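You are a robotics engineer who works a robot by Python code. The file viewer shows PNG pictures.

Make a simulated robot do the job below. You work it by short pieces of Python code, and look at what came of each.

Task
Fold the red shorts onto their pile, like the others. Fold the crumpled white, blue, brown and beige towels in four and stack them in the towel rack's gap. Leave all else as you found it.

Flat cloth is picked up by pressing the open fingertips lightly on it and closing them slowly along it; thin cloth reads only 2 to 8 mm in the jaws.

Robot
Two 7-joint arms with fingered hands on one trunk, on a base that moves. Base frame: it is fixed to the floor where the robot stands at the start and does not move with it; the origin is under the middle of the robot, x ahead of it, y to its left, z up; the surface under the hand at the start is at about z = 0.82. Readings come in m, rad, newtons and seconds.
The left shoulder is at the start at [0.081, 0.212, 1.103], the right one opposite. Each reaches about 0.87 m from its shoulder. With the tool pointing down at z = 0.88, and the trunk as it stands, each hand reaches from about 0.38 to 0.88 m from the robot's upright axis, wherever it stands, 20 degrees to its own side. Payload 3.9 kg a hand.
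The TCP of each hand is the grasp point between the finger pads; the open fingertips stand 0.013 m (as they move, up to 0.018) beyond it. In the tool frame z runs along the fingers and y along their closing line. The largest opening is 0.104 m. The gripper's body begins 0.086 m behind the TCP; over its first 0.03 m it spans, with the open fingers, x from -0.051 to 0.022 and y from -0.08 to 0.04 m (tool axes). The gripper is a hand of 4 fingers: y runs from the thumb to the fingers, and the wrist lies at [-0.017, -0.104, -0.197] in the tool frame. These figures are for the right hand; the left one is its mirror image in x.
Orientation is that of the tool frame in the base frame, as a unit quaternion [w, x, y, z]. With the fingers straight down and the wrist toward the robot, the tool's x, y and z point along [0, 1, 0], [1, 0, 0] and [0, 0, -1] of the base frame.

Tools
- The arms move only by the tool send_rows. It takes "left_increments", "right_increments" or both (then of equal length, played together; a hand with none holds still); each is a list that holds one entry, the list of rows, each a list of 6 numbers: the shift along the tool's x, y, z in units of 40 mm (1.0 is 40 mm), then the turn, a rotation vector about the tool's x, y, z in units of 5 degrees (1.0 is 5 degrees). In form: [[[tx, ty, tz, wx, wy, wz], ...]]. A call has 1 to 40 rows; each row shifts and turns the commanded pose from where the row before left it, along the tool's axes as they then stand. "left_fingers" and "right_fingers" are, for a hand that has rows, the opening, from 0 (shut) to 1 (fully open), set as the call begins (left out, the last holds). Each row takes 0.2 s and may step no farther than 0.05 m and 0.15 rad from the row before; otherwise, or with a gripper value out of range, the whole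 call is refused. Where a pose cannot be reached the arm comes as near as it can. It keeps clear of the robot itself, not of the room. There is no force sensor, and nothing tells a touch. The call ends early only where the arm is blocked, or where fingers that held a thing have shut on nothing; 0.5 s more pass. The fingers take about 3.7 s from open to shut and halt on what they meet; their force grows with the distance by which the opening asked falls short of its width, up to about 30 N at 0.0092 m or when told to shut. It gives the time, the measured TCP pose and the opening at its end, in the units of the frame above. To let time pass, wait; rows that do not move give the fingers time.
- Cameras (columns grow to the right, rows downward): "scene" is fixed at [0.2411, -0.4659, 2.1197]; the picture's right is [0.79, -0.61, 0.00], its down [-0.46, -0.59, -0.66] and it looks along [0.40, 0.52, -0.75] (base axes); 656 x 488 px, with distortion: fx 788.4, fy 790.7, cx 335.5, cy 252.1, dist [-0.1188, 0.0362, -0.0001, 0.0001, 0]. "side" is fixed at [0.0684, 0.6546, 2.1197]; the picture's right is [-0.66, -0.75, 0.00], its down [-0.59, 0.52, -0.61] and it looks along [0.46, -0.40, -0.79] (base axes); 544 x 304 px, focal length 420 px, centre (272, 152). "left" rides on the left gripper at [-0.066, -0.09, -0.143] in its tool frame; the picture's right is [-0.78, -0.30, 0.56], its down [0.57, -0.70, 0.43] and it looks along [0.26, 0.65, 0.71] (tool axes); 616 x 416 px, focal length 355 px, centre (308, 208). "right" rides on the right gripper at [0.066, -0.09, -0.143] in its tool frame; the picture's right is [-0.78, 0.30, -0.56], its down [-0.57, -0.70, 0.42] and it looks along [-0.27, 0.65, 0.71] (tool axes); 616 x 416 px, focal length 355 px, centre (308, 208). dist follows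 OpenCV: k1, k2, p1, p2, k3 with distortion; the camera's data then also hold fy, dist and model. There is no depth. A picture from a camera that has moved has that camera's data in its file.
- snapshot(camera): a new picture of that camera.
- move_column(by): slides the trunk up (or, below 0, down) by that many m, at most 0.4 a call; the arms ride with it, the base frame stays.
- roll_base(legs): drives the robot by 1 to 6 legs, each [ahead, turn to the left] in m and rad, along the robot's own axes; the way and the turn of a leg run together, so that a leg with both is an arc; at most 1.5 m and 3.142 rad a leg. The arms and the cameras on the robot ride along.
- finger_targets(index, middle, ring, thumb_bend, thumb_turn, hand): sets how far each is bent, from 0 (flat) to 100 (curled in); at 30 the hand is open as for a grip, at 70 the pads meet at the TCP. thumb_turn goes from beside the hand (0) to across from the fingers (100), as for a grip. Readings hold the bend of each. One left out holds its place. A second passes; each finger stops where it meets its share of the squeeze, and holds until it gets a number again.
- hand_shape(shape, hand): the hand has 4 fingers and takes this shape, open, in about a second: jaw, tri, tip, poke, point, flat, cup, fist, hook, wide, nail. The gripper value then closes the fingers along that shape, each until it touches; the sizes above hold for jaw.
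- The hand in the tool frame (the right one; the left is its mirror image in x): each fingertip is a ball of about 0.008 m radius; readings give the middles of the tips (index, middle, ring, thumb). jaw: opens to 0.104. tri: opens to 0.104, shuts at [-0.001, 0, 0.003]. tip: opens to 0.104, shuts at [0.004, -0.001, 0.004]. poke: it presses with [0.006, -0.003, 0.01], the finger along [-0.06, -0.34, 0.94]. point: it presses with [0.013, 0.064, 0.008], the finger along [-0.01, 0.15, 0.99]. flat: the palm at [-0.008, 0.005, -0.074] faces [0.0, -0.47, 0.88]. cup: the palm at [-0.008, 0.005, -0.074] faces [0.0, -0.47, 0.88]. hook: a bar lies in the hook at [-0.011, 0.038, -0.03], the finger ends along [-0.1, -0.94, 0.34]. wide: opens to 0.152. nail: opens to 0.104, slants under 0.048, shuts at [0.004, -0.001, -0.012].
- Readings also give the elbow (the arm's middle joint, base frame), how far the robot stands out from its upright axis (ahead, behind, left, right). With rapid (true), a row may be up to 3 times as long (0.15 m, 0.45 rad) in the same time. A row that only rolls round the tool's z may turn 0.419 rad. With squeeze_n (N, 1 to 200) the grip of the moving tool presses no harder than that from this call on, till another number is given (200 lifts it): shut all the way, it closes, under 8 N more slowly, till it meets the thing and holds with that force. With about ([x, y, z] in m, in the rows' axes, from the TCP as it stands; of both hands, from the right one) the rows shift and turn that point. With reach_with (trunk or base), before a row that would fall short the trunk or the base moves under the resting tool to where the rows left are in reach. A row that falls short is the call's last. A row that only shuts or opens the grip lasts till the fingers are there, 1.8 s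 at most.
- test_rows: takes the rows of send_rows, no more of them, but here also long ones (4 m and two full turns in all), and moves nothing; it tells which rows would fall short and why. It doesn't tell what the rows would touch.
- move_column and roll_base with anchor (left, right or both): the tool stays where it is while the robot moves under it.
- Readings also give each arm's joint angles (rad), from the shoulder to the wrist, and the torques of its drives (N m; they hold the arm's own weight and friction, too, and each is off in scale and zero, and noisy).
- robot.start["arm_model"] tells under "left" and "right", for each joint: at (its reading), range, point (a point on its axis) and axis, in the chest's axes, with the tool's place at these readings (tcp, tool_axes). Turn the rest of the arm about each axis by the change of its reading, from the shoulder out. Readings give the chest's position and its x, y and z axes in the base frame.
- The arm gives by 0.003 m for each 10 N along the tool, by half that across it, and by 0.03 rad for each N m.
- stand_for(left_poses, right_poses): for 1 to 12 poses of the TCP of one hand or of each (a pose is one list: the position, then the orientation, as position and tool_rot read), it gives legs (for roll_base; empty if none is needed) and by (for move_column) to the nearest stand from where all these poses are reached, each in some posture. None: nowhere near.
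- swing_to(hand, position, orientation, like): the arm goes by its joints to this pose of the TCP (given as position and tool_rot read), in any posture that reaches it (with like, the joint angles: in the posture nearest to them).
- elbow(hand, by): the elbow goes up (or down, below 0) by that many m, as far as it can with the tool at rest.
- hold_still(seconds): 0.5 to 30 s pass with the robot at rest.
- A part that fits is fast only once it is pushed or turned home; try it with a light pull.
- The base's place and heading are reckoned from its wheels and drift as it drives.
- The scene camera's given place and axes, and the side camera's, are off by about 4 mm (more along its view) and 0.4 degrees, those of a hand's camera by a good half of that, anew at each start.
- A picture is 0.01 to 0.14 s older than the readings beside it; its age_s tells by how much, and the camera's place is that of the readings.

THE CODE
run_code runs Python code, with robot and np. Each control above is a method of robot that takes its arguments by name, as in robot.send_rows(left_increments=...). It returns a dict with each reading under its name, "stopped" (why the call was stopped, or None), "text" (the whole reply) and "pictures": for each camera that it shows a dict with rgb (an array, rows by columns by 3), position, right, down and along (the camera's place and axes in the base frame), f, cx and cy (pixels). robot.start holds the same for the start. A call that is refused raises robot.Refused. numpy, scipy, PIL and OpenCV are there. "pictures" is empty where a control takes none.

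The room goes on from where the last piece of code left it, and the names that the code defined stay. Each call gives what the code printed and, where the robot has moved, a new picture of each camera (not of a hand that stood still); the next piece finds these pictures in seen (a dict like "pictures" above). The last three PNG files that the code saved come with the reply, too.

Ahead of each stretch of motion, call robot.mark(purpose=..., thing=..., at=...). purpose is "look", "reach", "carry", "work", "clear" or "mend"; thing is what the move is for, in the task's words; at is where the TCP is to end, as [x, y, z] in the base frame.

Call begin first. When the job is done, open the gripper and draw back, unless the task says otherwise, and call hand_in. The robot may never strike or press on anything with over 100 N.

Request:
begin()

```text
The code runs in /workdir/runs/start0.
clock: 0.0
left_position: [0.492, 0.3521, 1.3359]
left_tool_rot: [0.002, 0.708, 0.706, 0.003]
left_width: 0.1037
left_shape: jaw
left_bend: [30.0, 30.0, 30.0, 30.0, 98.0]
left_fingertips: [[-0.0122, 0.0593, 0.0023], [0.0106, 0.0601, 0.0038], [0.0352, 0.0599, -0.0003], [0.0004, -0.0607, 0.0007]]
left_joint angles: [2.581, 1.534, -1.7, 1.454, 1.892, -1.714, 0.445]
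left_joint torques: [9.95, -5.74, 5.11, -3.43, -0.91, 0.55, 0.05]
left_elbow: [0.1501, 0.4329, 1.2779]
right_position: [0.5933, -0.1337, 1.3735]
right_tool_rot: [0.001, 0.71, 0.705, 0.002]
right_width: 0.1037
right_shape: jaw
right_bend: [30.0, 30.0, 30.0, 30.0, 98.0]
right_fingertips: [[0.0122, 0.058, 0.0025], [-0.0108, 0.06, 0.0042], [-0.035, 0.059, -0.0007], [0.0003, -0.0604, 0.001]]
right_joint angles: [2.297, 0.698, -1.009, 0.38, -1.861, 1.836, -2.96]
right_joint torques: [15.74, 2.56, 2.28, 0.2, 0.47, -0.58, 0.42]
right_elbow: [0.2811, -0.24, 1.312]
trunk travel left (down, up): [-0.519, 0.421]
robot x, y, heading: [0.004, -0.0006, 0.001]
stands out: [0.67, 0.24, 0.5, 0.3]
chest position: [0.0002, -0.0, 1.0663]
chest axes: [[1.0, 0.0, -0.0002], [0.0, 1.0, -0.0001], [0.0002, 0.0001, 1.0]]
at 0 s; pictures: scene, right, left, side
```

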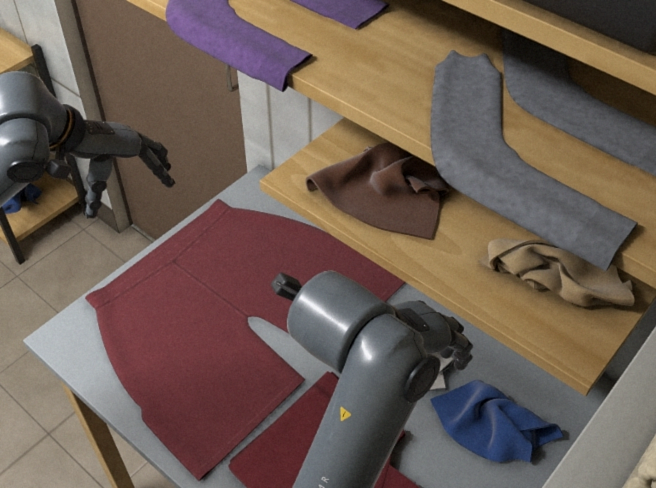

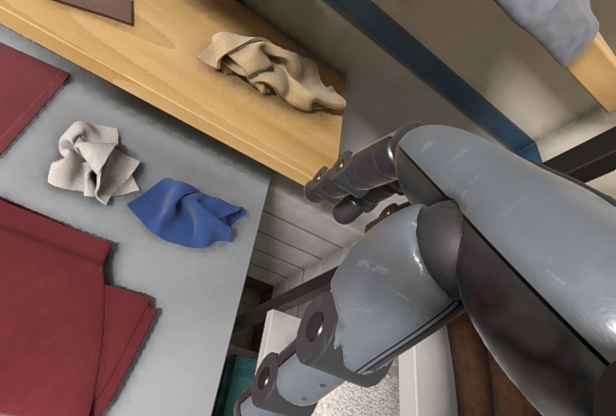

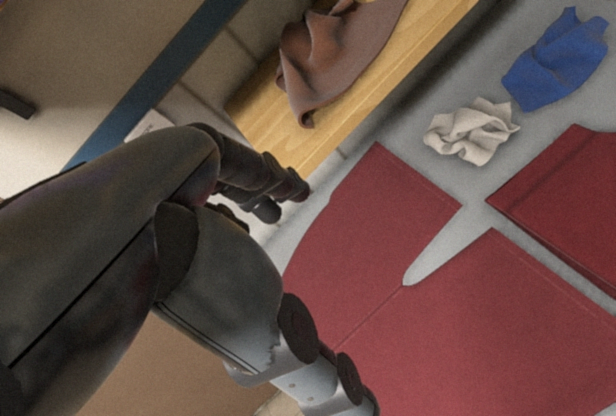

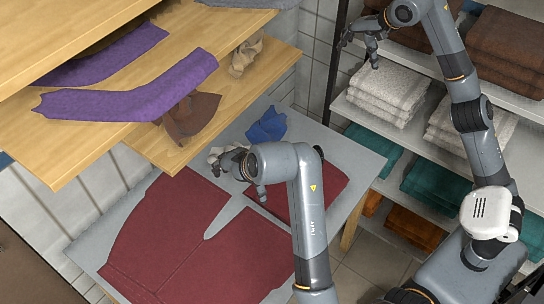

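```python
import numpy as np, cv2, json
from PIL import Image
S=robot.start
print(S.keys())
for k,p in S['pictures'].items():
    print(k,{a:(b if a!='rgb' else b.shape) for a,b in p.items()})
print(S['arm_model'])
def up(img,name,s=2.5):
    Image.fromarray(img).resize((int(img.shape[1]*s),int(img.shape[0]*s)),Image.LANCZOS).save(name)
up(S['pictures']['scene']['rgb'],'a.png',2.4)
up(S['pictures']['side']['rgb'],'b.png',3)
up(S['pictures']['right']['rgb'],'c.png',2.4)
print([m for m in dir(robot) if not m.startswith('_')])
```

```text
dict_keys(['stopped', 'text', 'clock', 'left_position', 'left_tool_rot', 'left_width', 'left_shape', 'left_bend', 'left_fingertips', 'left_joint angles', 'left_joint torques', 'left_elbow', 'right_position', 'right_tool_rot', 'right_width', 'right_shape', 'right_bend', 'right_fingertips', 'right_joint angles', 'right_joint torques', 'right_elbow', 'trunk travel left (down, up)', 'robot x, y, heading', 'stands out', 'chest position', 'chest axes', 'pictures', 'arm_model'])
scene {'position': array([ 0.2411, -0.4659,  2.1197]), 'right': array([ 0.7915, -0.6112,  0.    ]), 'down': array([-0.4587, -0.594 , -0.6609]), 'along': array([ 0.4039,  0.5231, -0.7505]), 'f': 788.4, 'cx': 335.5, 'cy': 252.1, 'fy': 790.7, 'dist': array([-1.188e-01,  3.620e-02, -1.000e-04,  1.000e-04,  0.000e+00]), 'model': 'radial', 'age_s': 0.101, 'rgb': (488, 656, 3)}
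right {'position': array([ 0.5025, -0.0676,  1.5171]), 'right': array([ 0.2882, -0.7784,  0.5577]), 'down': array([-0.7044, -0.5669, -0.4273]), 'along': array([ 0.6488, -0.2696, -0.7116]), 'f': 355.3, 'cx': 308.0, 'cy': 208.0, 'age_s': 0.04, 'rgb': (416, 616, 3)}
left {'position': array([0.4003, 0.2854, 1.4781]), 'right': array([-0.2933, -0.7755, -0.5592]), 'down': array([-0.697 ,  0.5738, -0.4301]), 'along': array([ 0.6544,  0.2636, -0.7087]), 'f': 355.3, 'cx': 308.0, 'cy': 208.0, 'age_s': 0.019, 'rgb': (416, 616, 3)}
side {'position': array([0.0684, 0.6546, 2.1197]), 'right': array([-0.6611, -0.7503,  0.    ]), 'down': array([-0.5938,  0.5232, -0.6113]), 'along': array([ 0.4586, -0.4041, -0.7914]), 'f': 420.2, 'cx': 272.0, 'cy': 152.0, 'age_s': 0.043, 'rgb': (304, 544, 3)}
{'left': {'at': [2.58221, 1.53449, -1.70013, 1.45368, 1.89211, -1.71356, 0.44541], 'range': [[-1.15192, 2.96706], [-0.40143, 2.56563], [-2.56563, 2.56563], [0.03491, 2.51327], [-2.86234, 2.86234], [-2.00713, 2.00713], [-3.00197, 3.00197]], 'point': [[0.0698, 0.1535, 0.0001], [0.0807, 0.2117, 0.0364], [0.0959, 0.2828, 0.0837], [0.1494, 0.4329, 0.2121], [0.2203, 0.4123, 0.2977], [0.3857, 0.3687, 0.4658], [0.4191, 0.3687, 0.4221]], 'axis': [[0.0001, -0.9553, -0.2956], [-0.8476, -0.1569, 0.5068], [-0.1751, -0.8191, -0.5463], [0.776, 0.2267, -0.5886], [-0.6223, 0.4277, -0.6556], [-0.3429, -0.9018, -0.2629], [-0.608, -0.0002, 0.7939]], 'slides': [False, False, False, False, False, False, False], 'tcp': [0.4916, 0.352, 0.2701], 'tool_axes': [[0.001, 1.0, 0.001], [1.0, -0.001, 0.0078], [0.0078, 0.001, -1.0]]}, 'right': {'at': [2.2972, 0.69883, -1.00932, 0.38031, -1.8607, 1.83521, -2.96078], 'range': [[-1.15192, 2.96706], [-0.40143, 2.56563], [-2.56563, 2.56563], [0.03491, 2.51327], [-2.86234, 2.86234], [-2.00713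, 2.00713], [-3.00197, 3.00197]], 'point': [[0.0698, -0.1536, 0.0001], [0.0852, -0.213, 0.0327], [0.1449, -0.2295, 0.0934], [0.2811, -0.2404, 0.2457], [0.3571, -0.2498, 0.3289], [0.4877, -0.1503, 0.5037], [0.5209, -0.1505, 0.4599]], 'axis': [[-0.0001, -0.9554, 0.2954], [0.6643, -0.2209, -0.7141], [0.6888, -0.1901, 0.6996], [-0.7169, -0.3223, 0.6182], [0.5994, 0.1678, 0.7826], [-0.1362, 0.9849, -0.1069], [0.6046, -0.0028, -0.7965]], 'slides': [False, False, False, False, False, False, False], 'tcp': [0.5929, -0.1339, 0.3076], 'tool_axes': [[0.0071, 1.0, 0.0018], [1.0, -0.0071, 0.0035], [0.0035, 0.0018, -1.0]]}}
['Refused', 'start']
at 0 s; pictures: a.png, b.png, c.png
```

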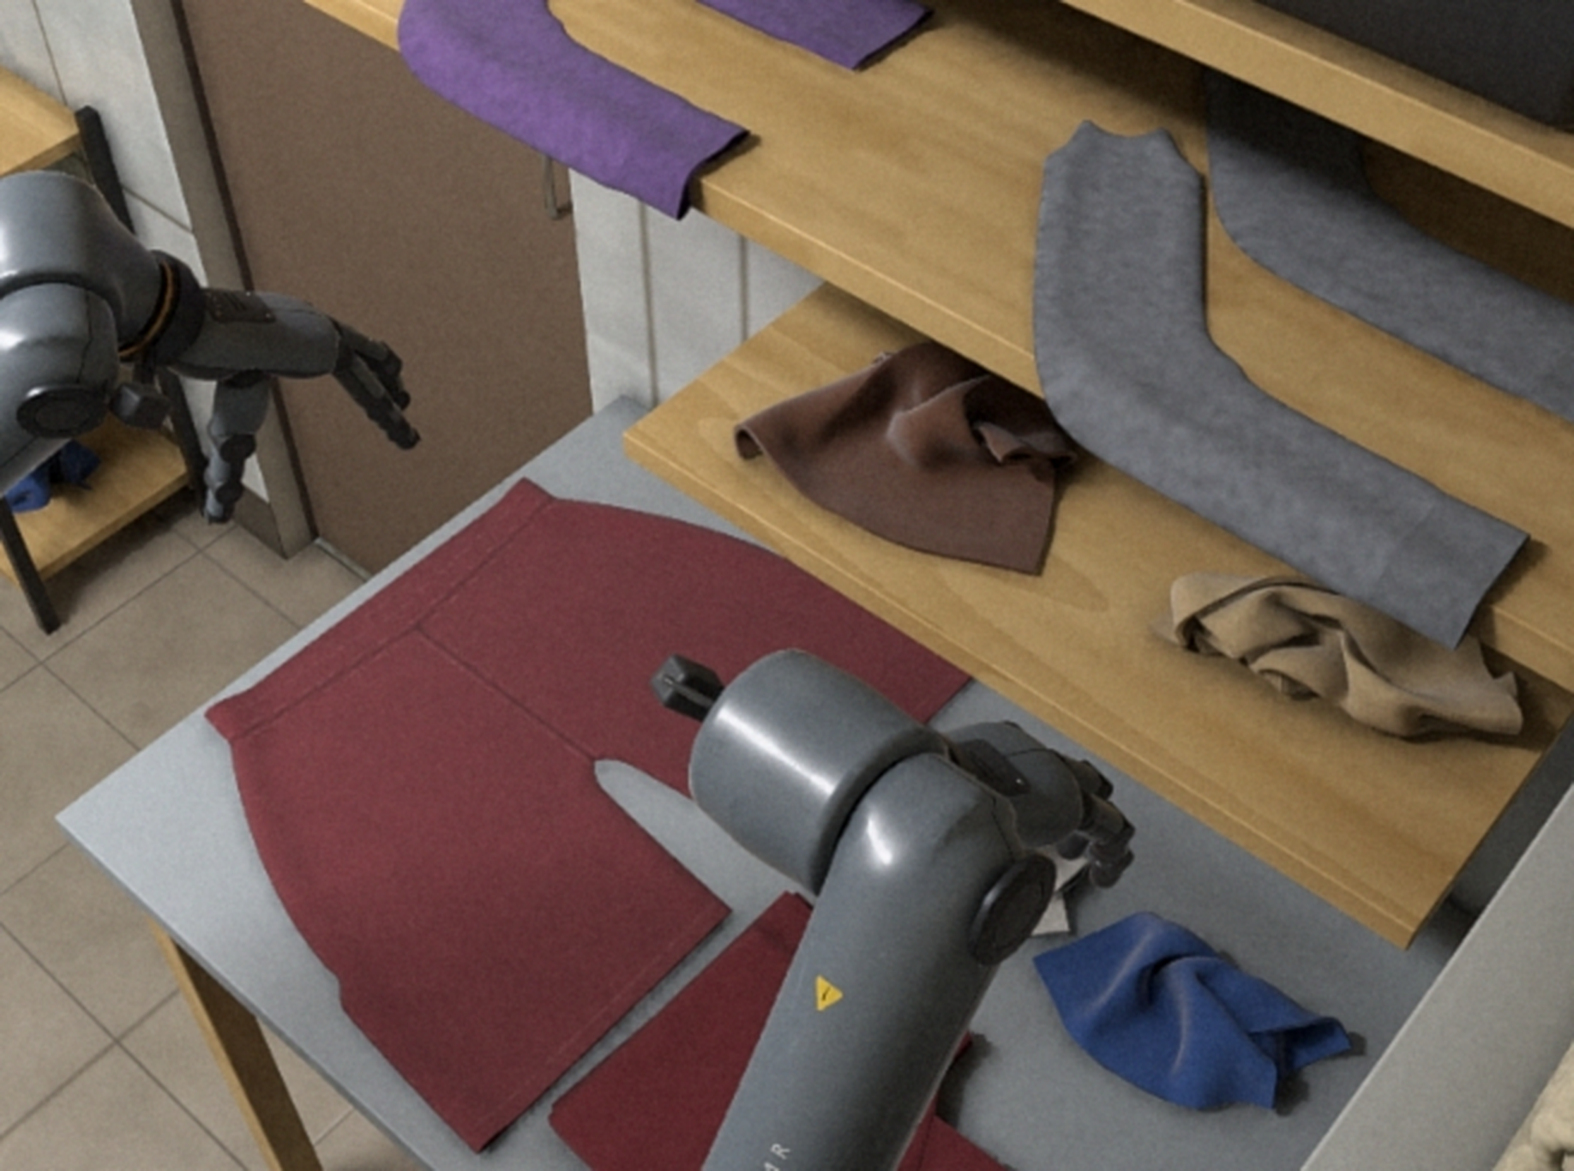

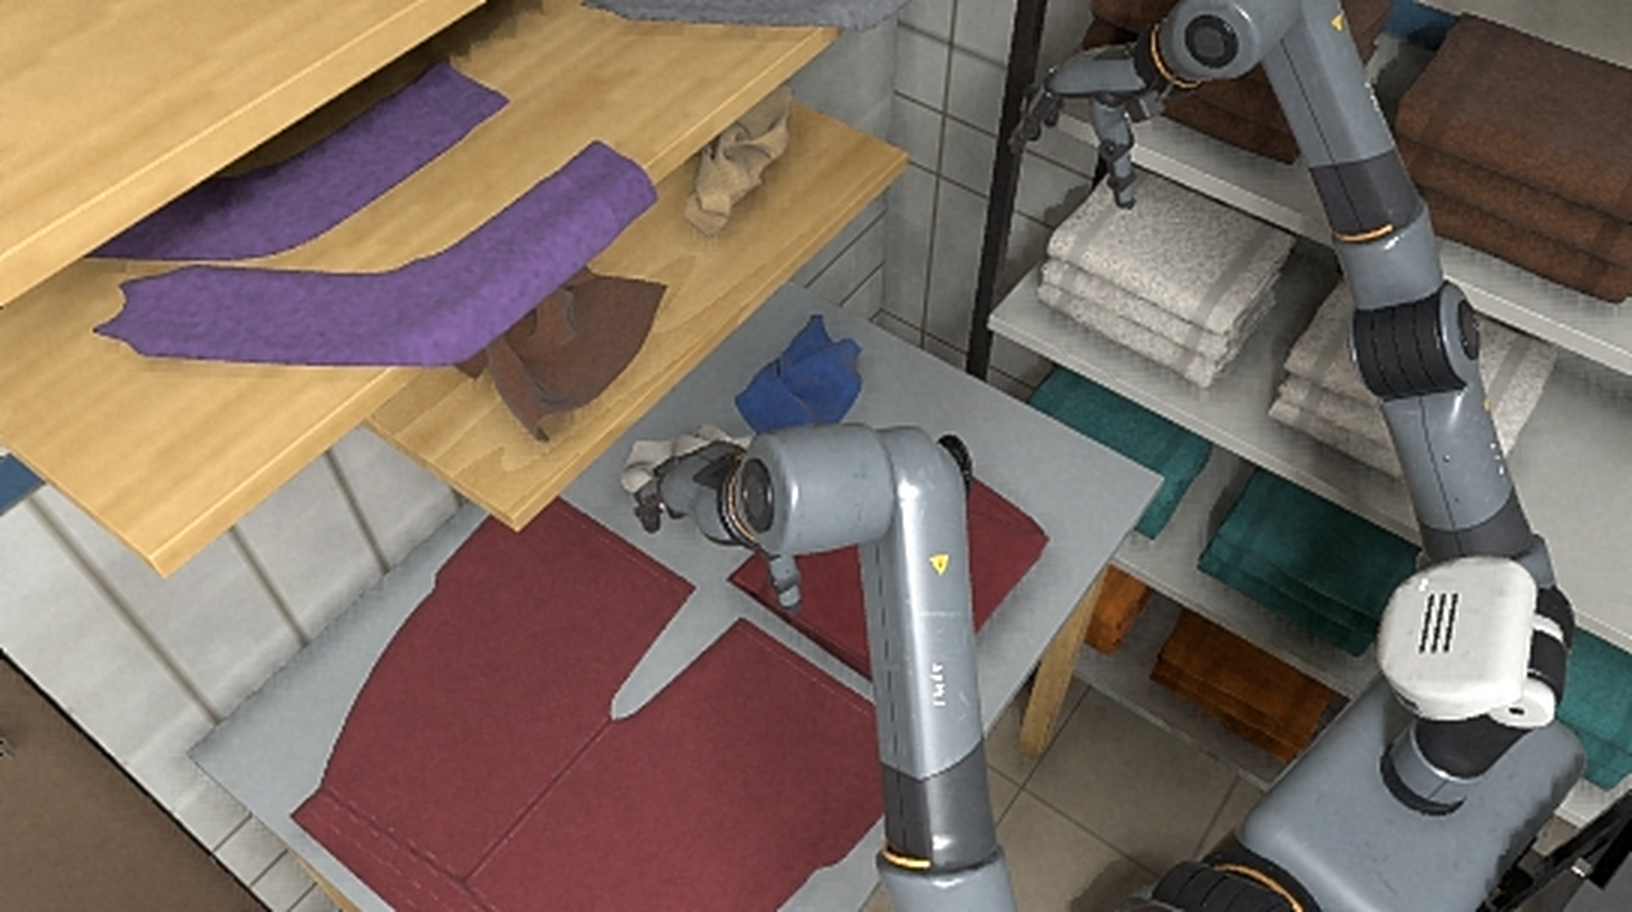

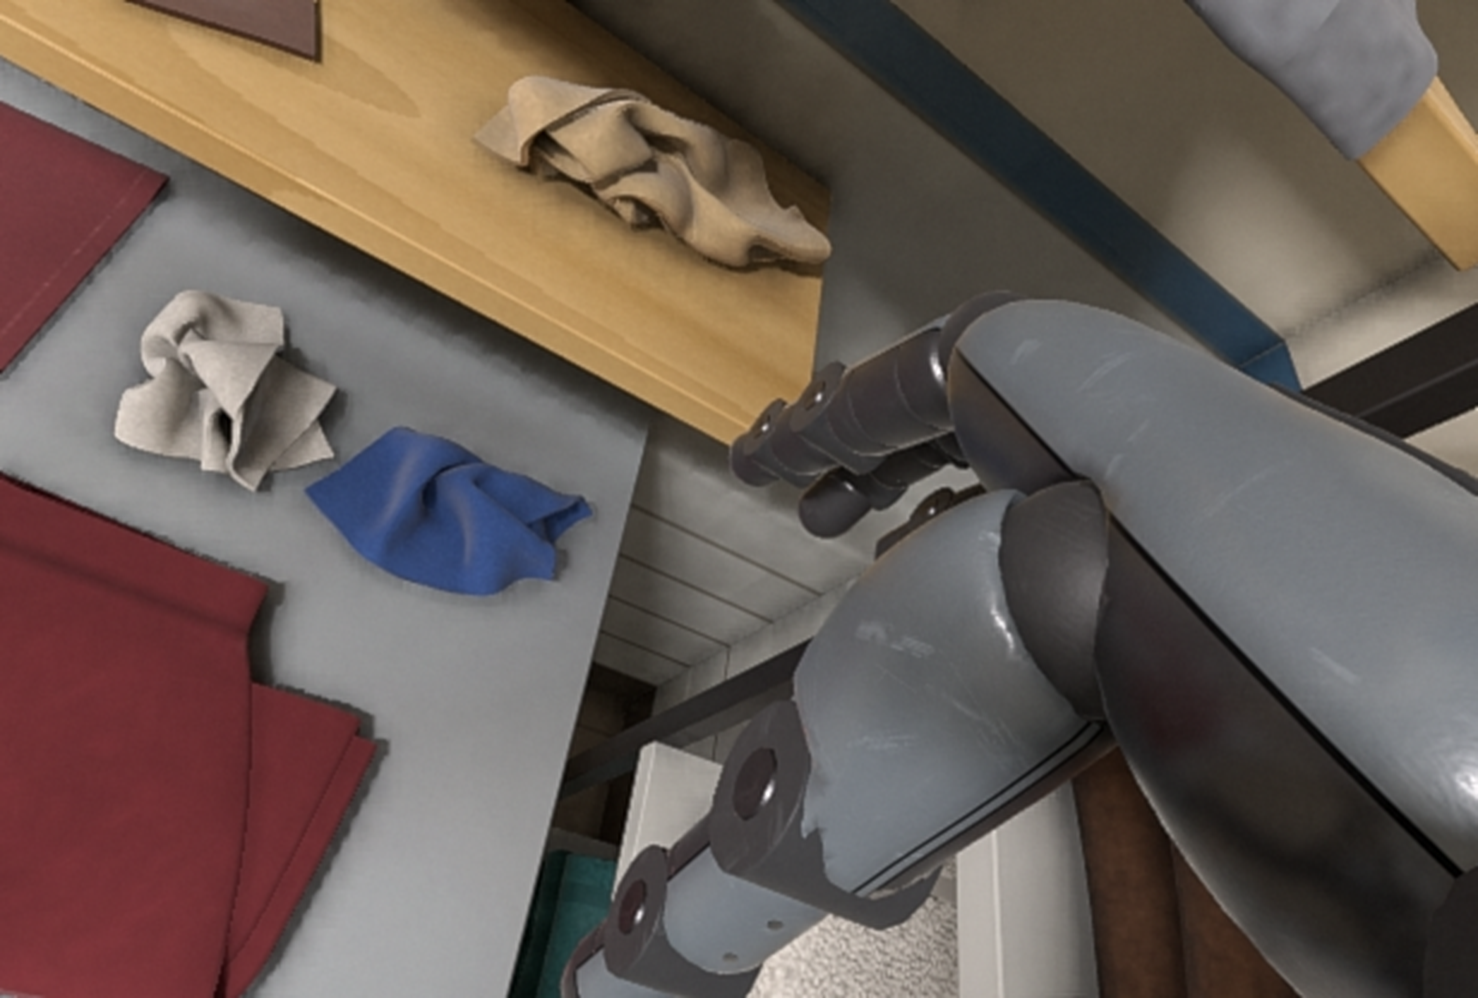

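```python
from scipy.spatial.transform import Rotation as Rot
def camR(c): return np.array([c['right'],c['down'],c['along']])
def proj(c,P):
    P=np.asarray(P,float); q=(P-c['position'])@camR(c).T
    x=q[...,0]/q[...,2]; y=q[...,1]/q[...,2]
    if 'dist' in c and c['dist'] is not None:
        k1,k2,p1,p2,k3=c['dist']; r2=x*x+y*y; s=1+k1*r2+k2*r2**2+k3*r2**3
        x,y=x*s+2*p1*x*y+p2*(r2+2*x*x), y*s+p1*(r2+2*y*y)+2*p2*x*y
    uv=np.stack([c['f']*x+c['cx'],c.get('fy',c['f'])*y+c['cy']],-1)
    uv[q[...,2]<=0.01]=-1e4
    return uv
def ray(c,uv):
    u,v=uv; x=(u-c['cx'])/c['f']; y=(v-c['cy'])/c.get('fy',c['f'])
    if 'dist' in c and c['dist'] is not None:
        k1,k2,p1,p2,k3=c['dist']; x0,y0=x,y
        for _ in range(12):
            r2=x*x+y*y; s=1+k1*r2+k2*r2**2+k3*r2**3
            x=(x0-(2*p1*x*y+p2*(r2+2*x*x)))/s; y=(y0-(p1*(r2+2*y*y)+2*p2*x*y))/s
    d=np.array([x,y,1.])@camR(c); return d/np.linalg.norm(d)
def onz(c,uv,z):
    d=ray(c,uv); return c['position']+d*(z-c['position'][2])/d[2]
def tri(*obs):
    A=np.zeros((3,3)); b=np.zeros(3)
    for c,uv in obs:
        d=ray(c,uv); M=np.eye(3)-np.outer(d,d); A+=M; b+=M@c['position']
    P=np.linalg.solve(A,b)
    res=[np.linalg.norm(np.cross(P-c['position'],ray(c,uv))) for c,uv in obs]
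    return P.round(4),np.round(res,4)
def ortho(c,z,xr=(0.25,1.15),yr=(-0.45,0.85),s=1000,grid=0.1,name=None):
    # picture: up = +x, left = +y
    H=int((xr[1]-xr[0])*s); W=int((yr[1]-yr[0])*s)
    X=xr[1]-(np.arange(H)+.5)/s; Y=yr[1]-(np.arange(W)+.5)/s
    XX,YY=np.meshgrid(X,Y,indexing='ij')
    uv=proj(c,np.stack([XX,YY,np.full_like(XX,z)],-1)).astype(np.float32)
    im=cv2.remap(c['rgb'],uv[...,0],uv[...,1],cv2.INTER_CUBIC)
    if grid:
        ov=im.copy()
        for x in np.arange(np.ceil(xr[0]/grid-1e-6)*grid,xr[1],grid):
            r=int((xr[1]-x)*s); cv2.line(ov,(0,r),(W,r),(255,255,0),1); cv2.putText(im,'%.2f'%x,(2,r-3),0,0.5,(255,255,0),1);cv2.putText(ov,'%.2f'%x,(2,r-3),0,0.5,(255,255,0),1)
        for y in np.arange(np.ceil(yr[0]/grid-1e-6)*grid,yr[1],grid):
            k=int((yr[1]-y)*s); cv2.line(ov,(k,0),(k,H),(255,255,0),1); cv2.putText(im,'%.2f'%y,(k+2,14),0,0.5,(255,255,0),1);cv2.putText(ov,'%.2f'%y,(k+2,14),0,0.5,(255,255,0),1)
        im=cv2.addWeighted(im,0.7,ov,0.3,0)
    if name: Image.fromarray(im).save(name)
    return im
P0=S['pictures']
ortho(P0['scene'],0.82,name='a.png');ortho(P0['side'],0.82,name='b.png');
a=ortho(P0['left'],0.82);b=ortho(P0['right'],0.82)
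Image.fromarray(np.vstack([a,b])).save('c.png')
```

```text
at 0 s; pictures: a.png, b.png, c.png
```

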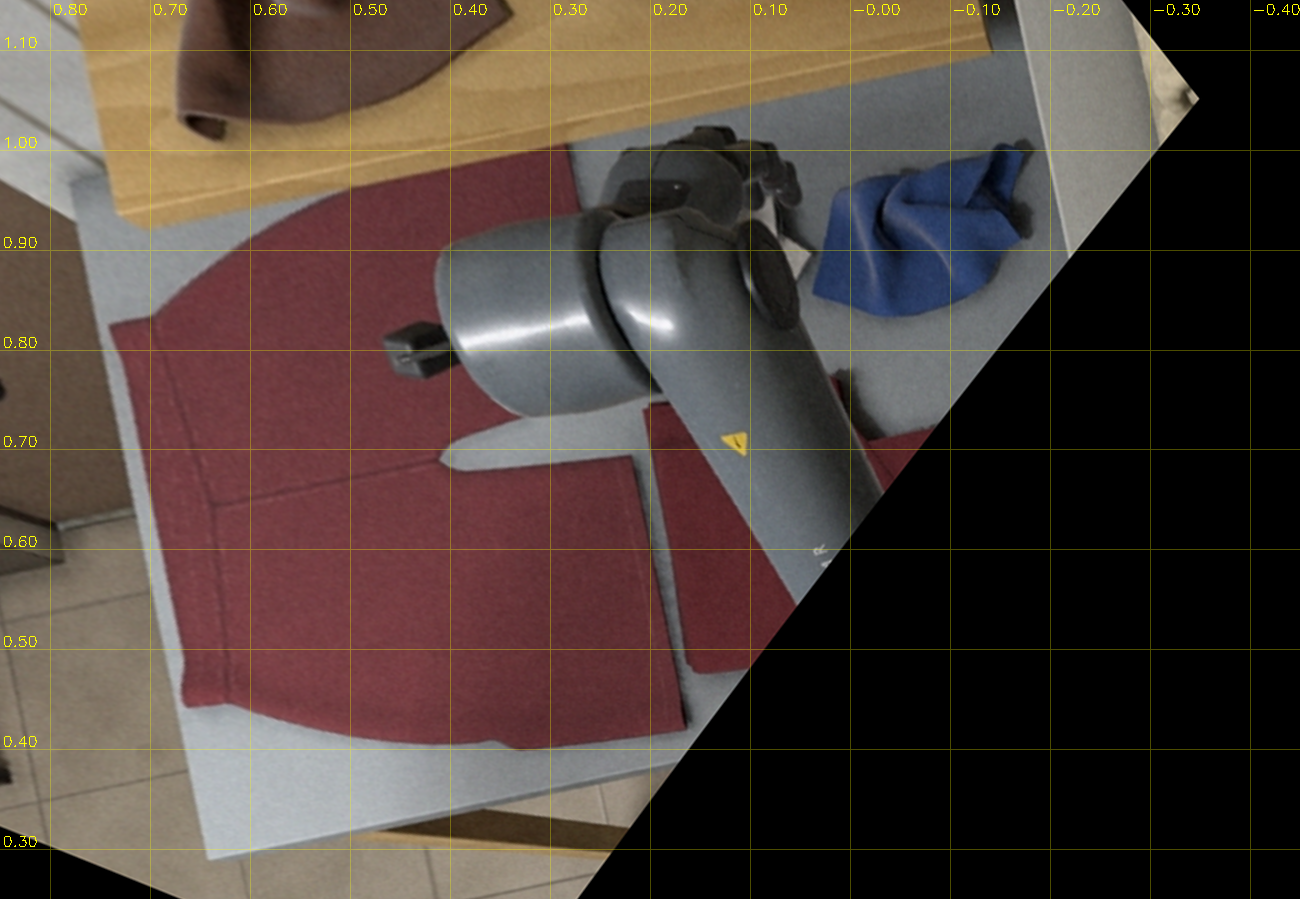

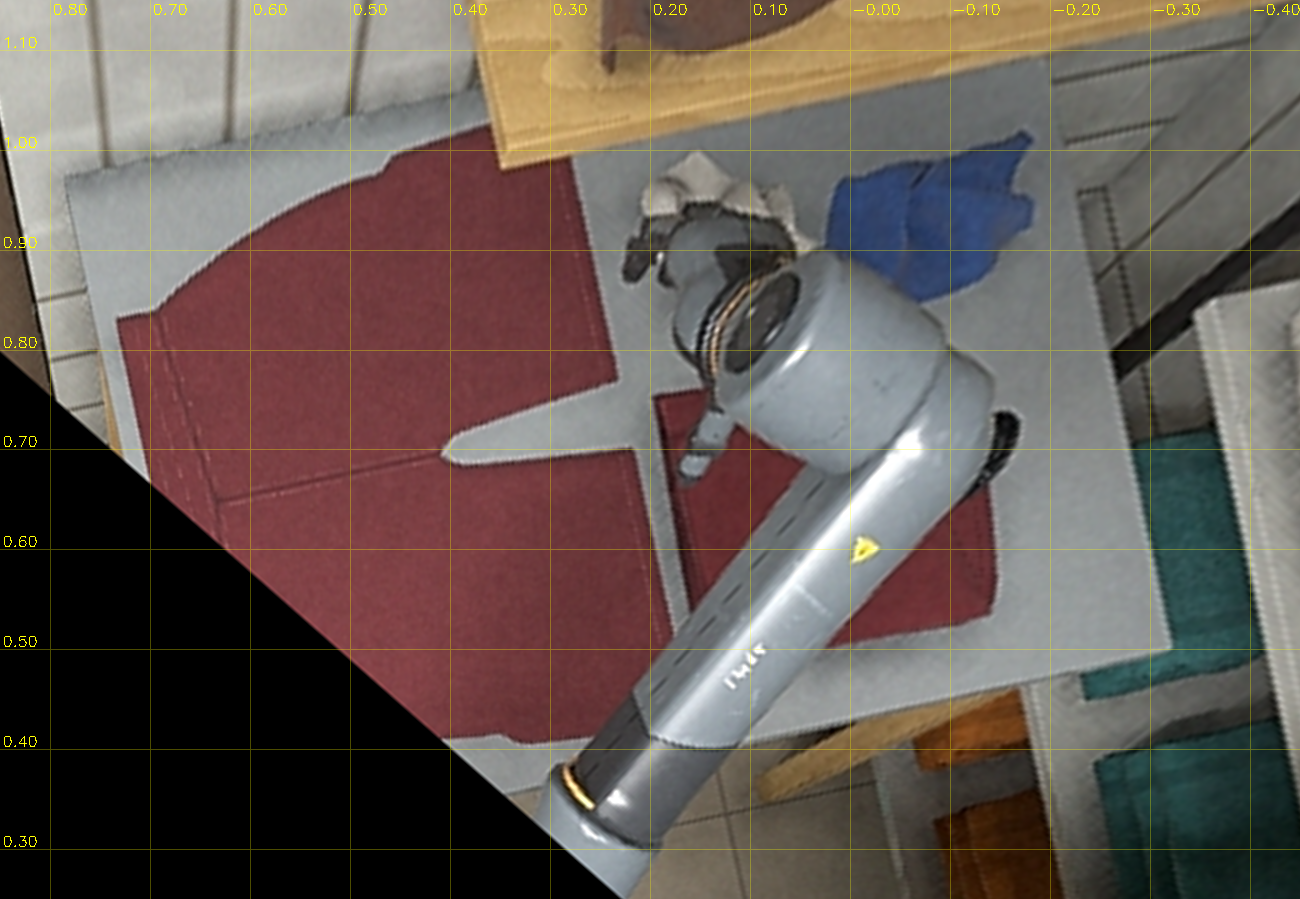

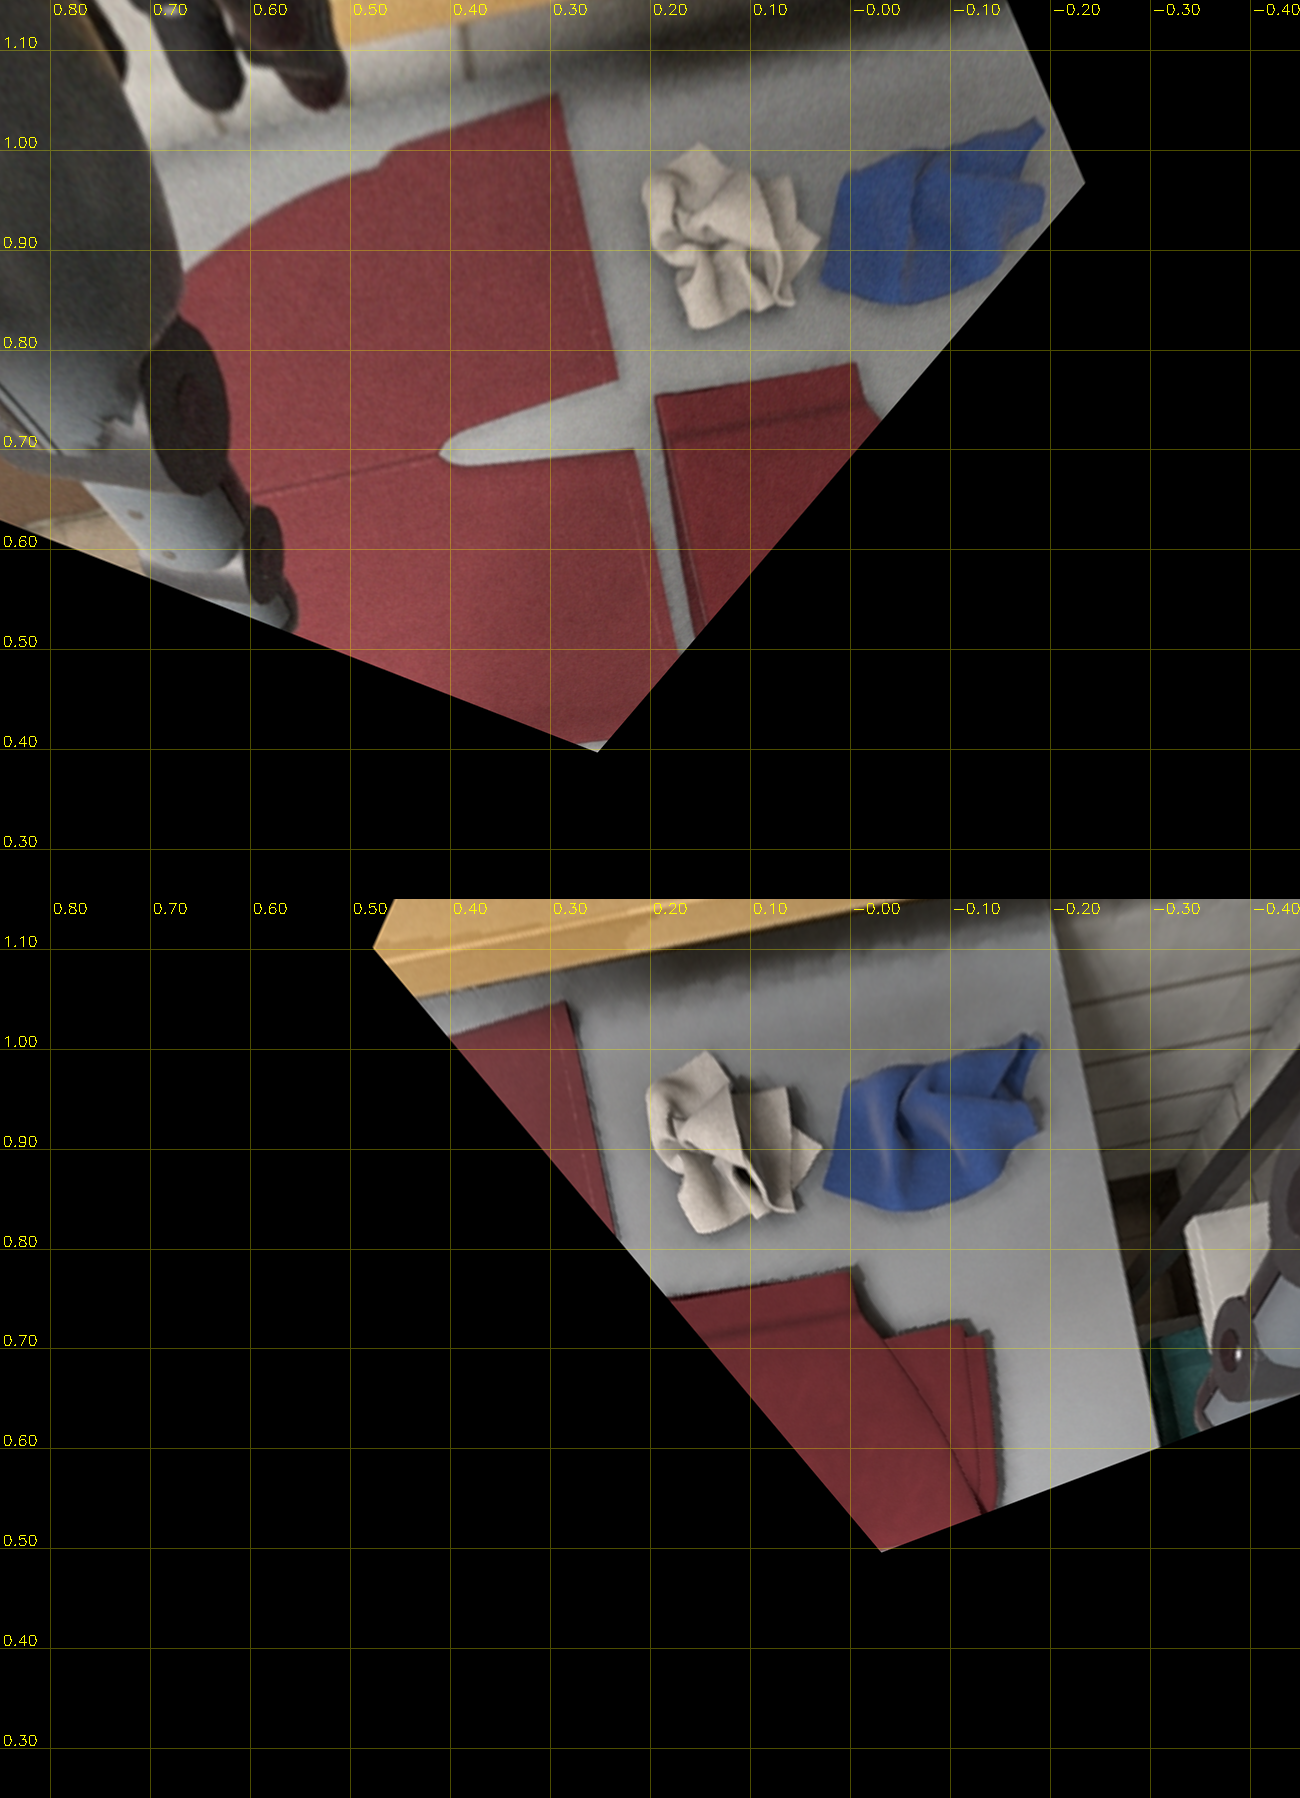

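```python
sc,sd,lc,rc=P0['scene'],P0['side'],P0['left'],P0['right']
def px(u,v,s): return ((u+.5)/s-.5,(v+.5)/s-.5)
print('low shelf FL',tri((sc,px(625,433,2.4)),(sd,px(517,517,3))))
print('low shelf FR',tri((sc,px(1410,933,2.4)),(sd,px(906,153,3))))
print('purple sock cuff',tri((sc,px(750,132,2.4)),(sd,px(597,141,3))))
print('crotch',tri((sc,px(595,762,2.4)),(sd,px(613,718,3)),(lc,(404,285))))
print('hem near leg inner',tri((sc,px(731,910,2.4)),(sd,px(741,618,3)),(lc,(492,227))))
print('waist far',tri((sc,px(524,478,2.4)),(sd,px(291,816,3))))
print('far hem outer',tri((lc,(377,141)),(rc,px(167,177,2.4))))
print('brown corner',tri((sc,px(1040,573,2.4)),(sd,px(667,286,3)),(rc,px(318,60,2.4))))
print('pile waist corner right',tri((lc,(574,124)),(rc,px(267,583,2.4))))
print('pile waist corner left',tri((lc,(485,200)),(sd,px(728,580,3)),(sc,px(790,893,2.4))))
def crop(c,box,s,name=None):
    x0,y0,x1,y1=box; im=Image.fromarray(c['rgb']).crop(box).resize((int((x1-x0)*s),int((y1-y0)*s)),Image.LANCZOS)
    if name: im.save(name)
    return im
crop(sd,(320,0,544,304),5,'a.png'); crop(rc,(0,170,200,416),6,'b.png'); crop(lc,(400,0,616,330),5,'c.png')
```

```text
low shelf FL (array([0.7564, 0.4196, 1.1586]), array([0.0002, 0.0002]))
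low shelf FR (array([ 0.8942, -0.2182,  1.1538]), array([0.0052, 0.0052]))
purple sock cuff (array([0.7656, 0.2641, 1.5029]), array([0.0009, 0.0009]))
crotch (array([0.6909, 0.4081, 0.8238]), array([0.0027, 0.0022, 0.0006]))
hem near leg inner (array([0.6964, 0.2181, 0.824 ]), array([0.0034, 0.0022, 0.0022]))
waist far (array([0.8218, 0.7318, 0.8294]), array([0.0019, 0.0019]))
far hem outer (array([1.0532, 0.289 , 0.8155]), array([0.0023, 0.0023]))
brown corner (array([0.909 , 0.1282, 1.1558]), array([0.0039, 0.0014, 0.0047]))
pile waist corner right (array([0.774 , 0.0016, 0.8355]), array([0.0018, 0.0018]))
pile waist corner left (array([0.7426, 0.1983, 0.8324]), array([0.004 , 0.0034, 0.0055]))
at 0 s; pictures: a.png, b.png, c.png
```

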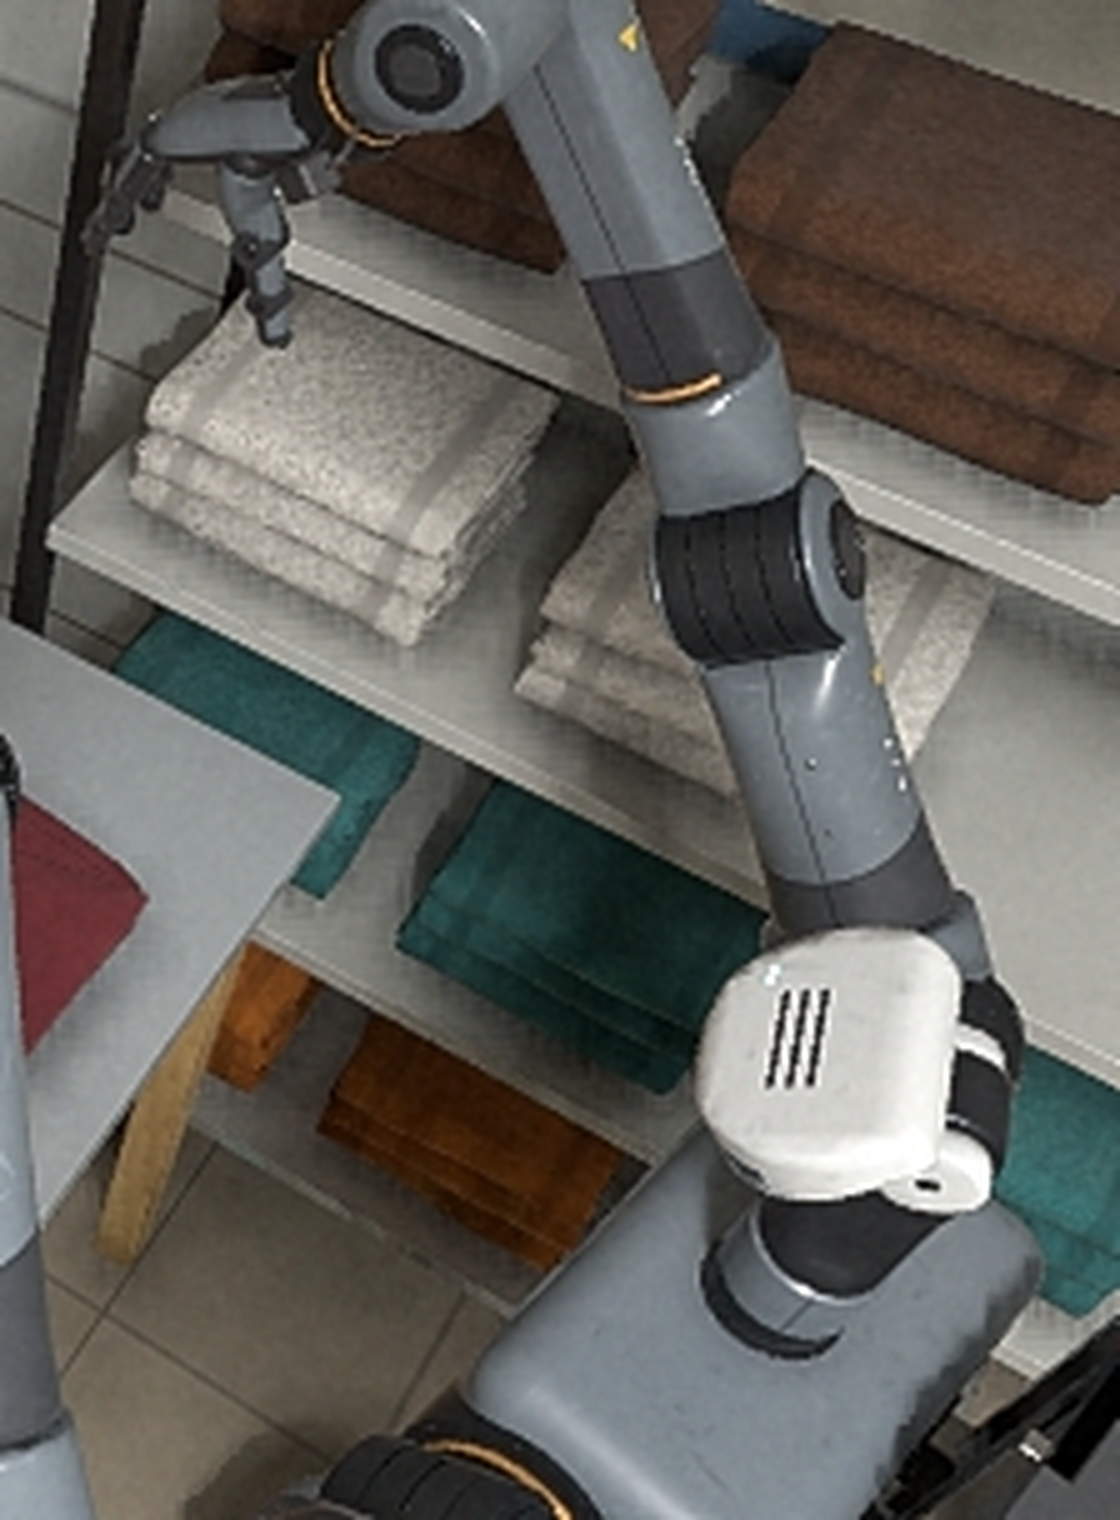

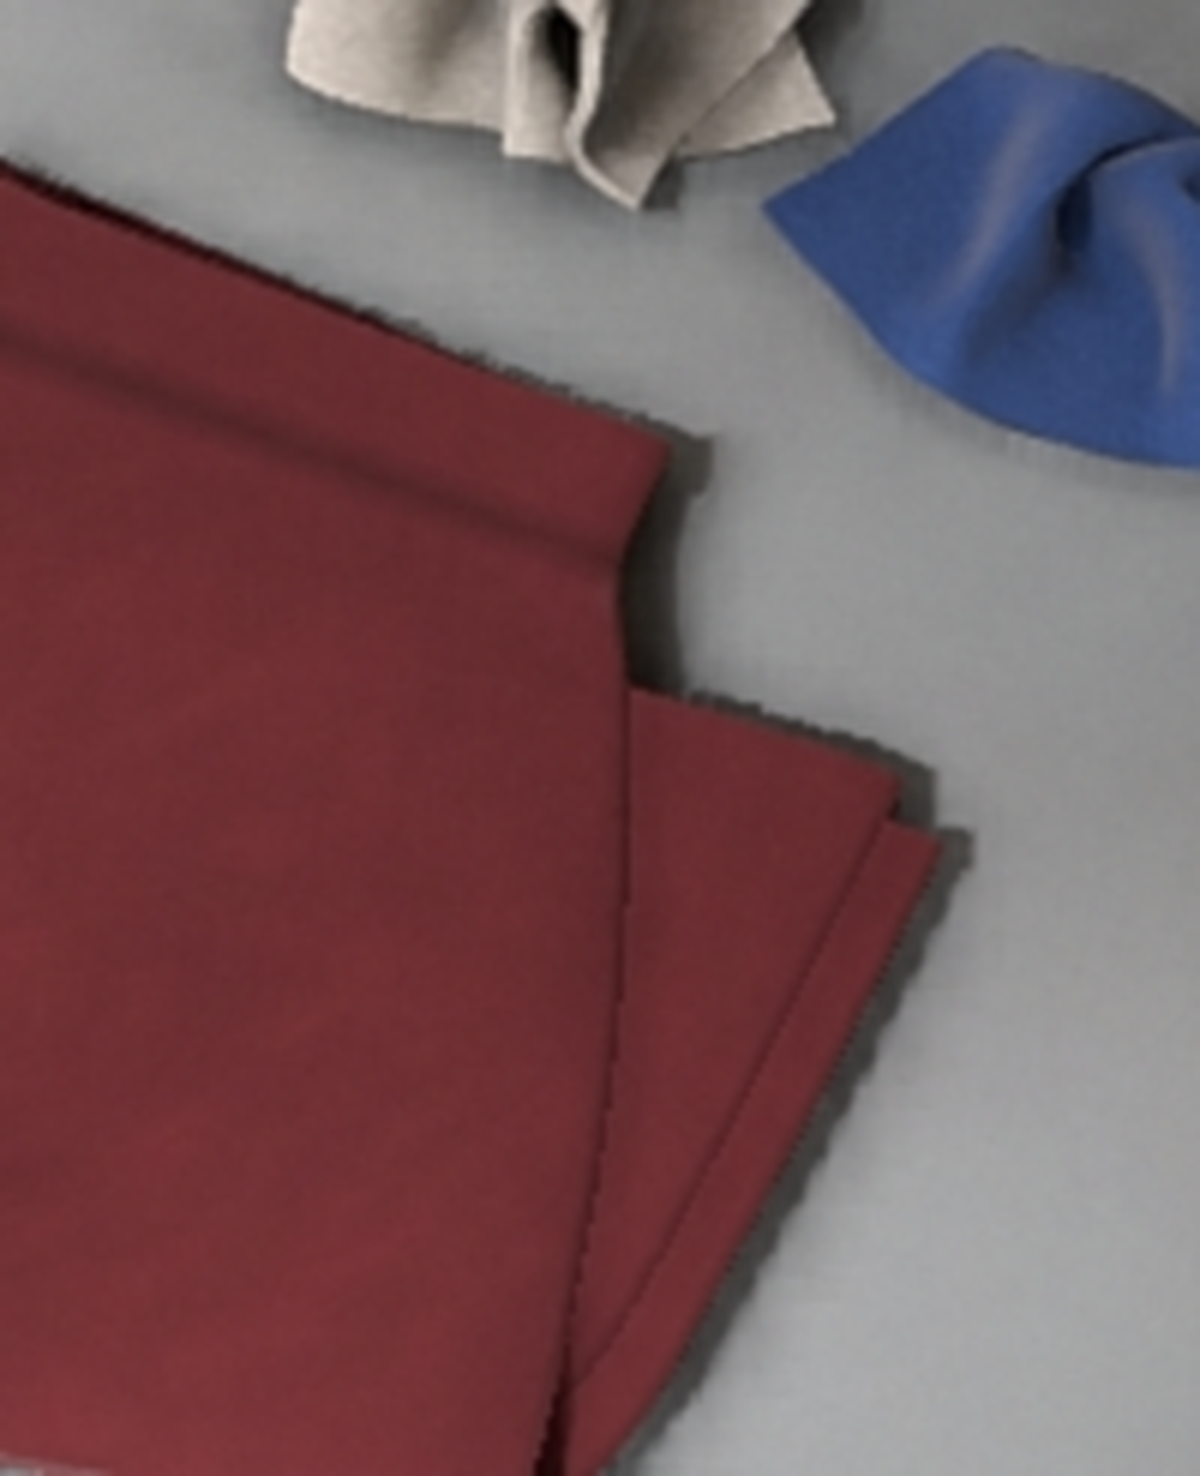

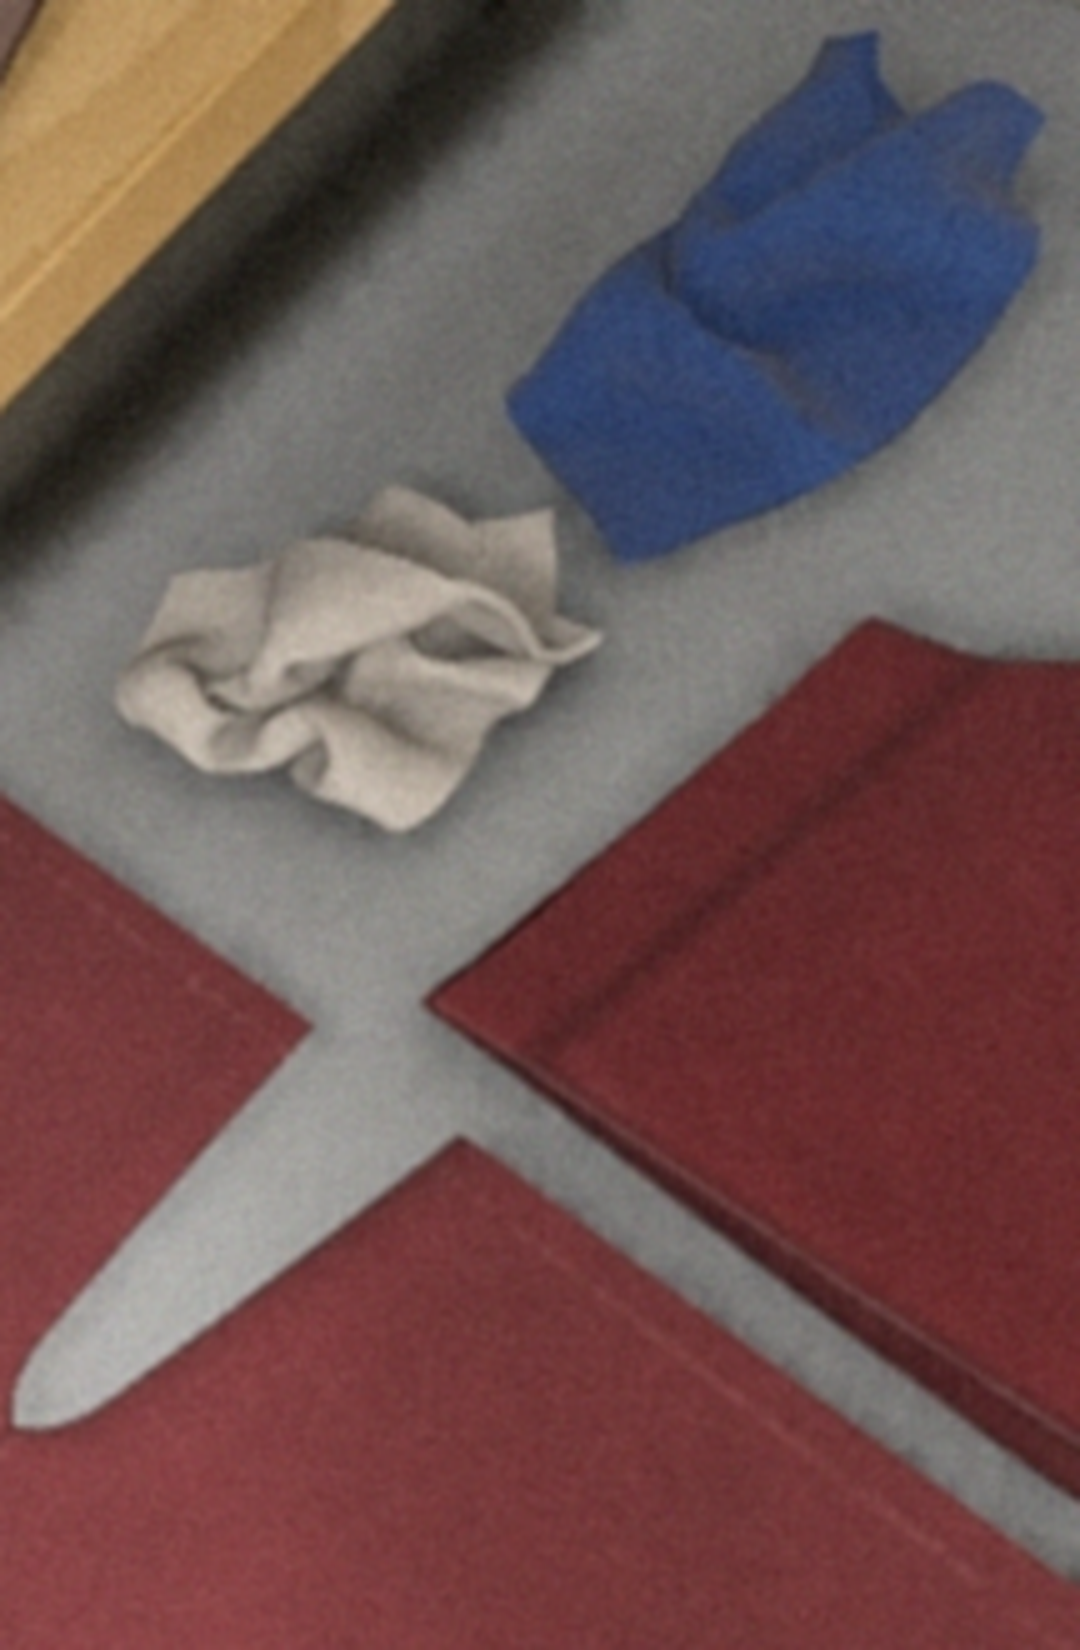

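```python
print('white shelf FL',tri((sd,px(990,317,3)),(rc,px(650,743,2.4))))
for n,p in dict(nl=(sc,px(56,817,2.4)),fl=(sc,px(622,396,2.4)),fl2=(sd,px(190,752,3)),nr=(sd,px(1163,478,3))).items(): print(n,onz(p[0],p[1],0.82).round(3))
TH=np.radians(12.1); RT=Rot.from_euler('z',TH).as_matrix()
def W(u,v=None,z=None):
    p=np.array(u,float) if v is None else np.array([u,v,z],float)
    return p@RT.T
def T(p): return np.asarray(p,float)@RT
def tortho(c,z,ur=(0.35,1.2),vr=(-0.5,0.65),s=1200,grid=0.1,name=None):
    c2=dict(c); 
    for k in ('position','right','down','along'): c2[k]=T(c[k])
    return ortho(c2,z,ur,vr,s,grid,name)
print(T(onz(sc,px(56,817,2.4),0.82)),T(onz(sc,px(622,396,2.4),0.82)),T(onz(sd,px(1163,478,3),0.82)))
tortho(sd,0.84,(-0.3,1.0),(-1.1,0.1),900,name='a.png')
tortho(sc,1.157,(0.7,1.2),(-0.5,0.35),1600,name='b.png')
tortho(rc,1.157,(0.7,1.2),(-0.5,0.35),1600,name='c.png')
```

```text
white shelf FL (array([ 0.8085, -0.3176,  0.8756]), array([0.0055, 0.0055]))
nl [0.291 0.64  0.82 ]
fl [0.966 0.779 0.82 ]
fl2 [0.97  0.782 0.82 ]
nr [ 0.502 -0.32   0.82 ]
[0.4188043  0.56525124 0.82      ] [1.10747189 0.55881625 0.82      ] [ 0.42342356 -0.41844496  0.82      ]
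at 0 s; pictures: a.png, b.png, c.png
```

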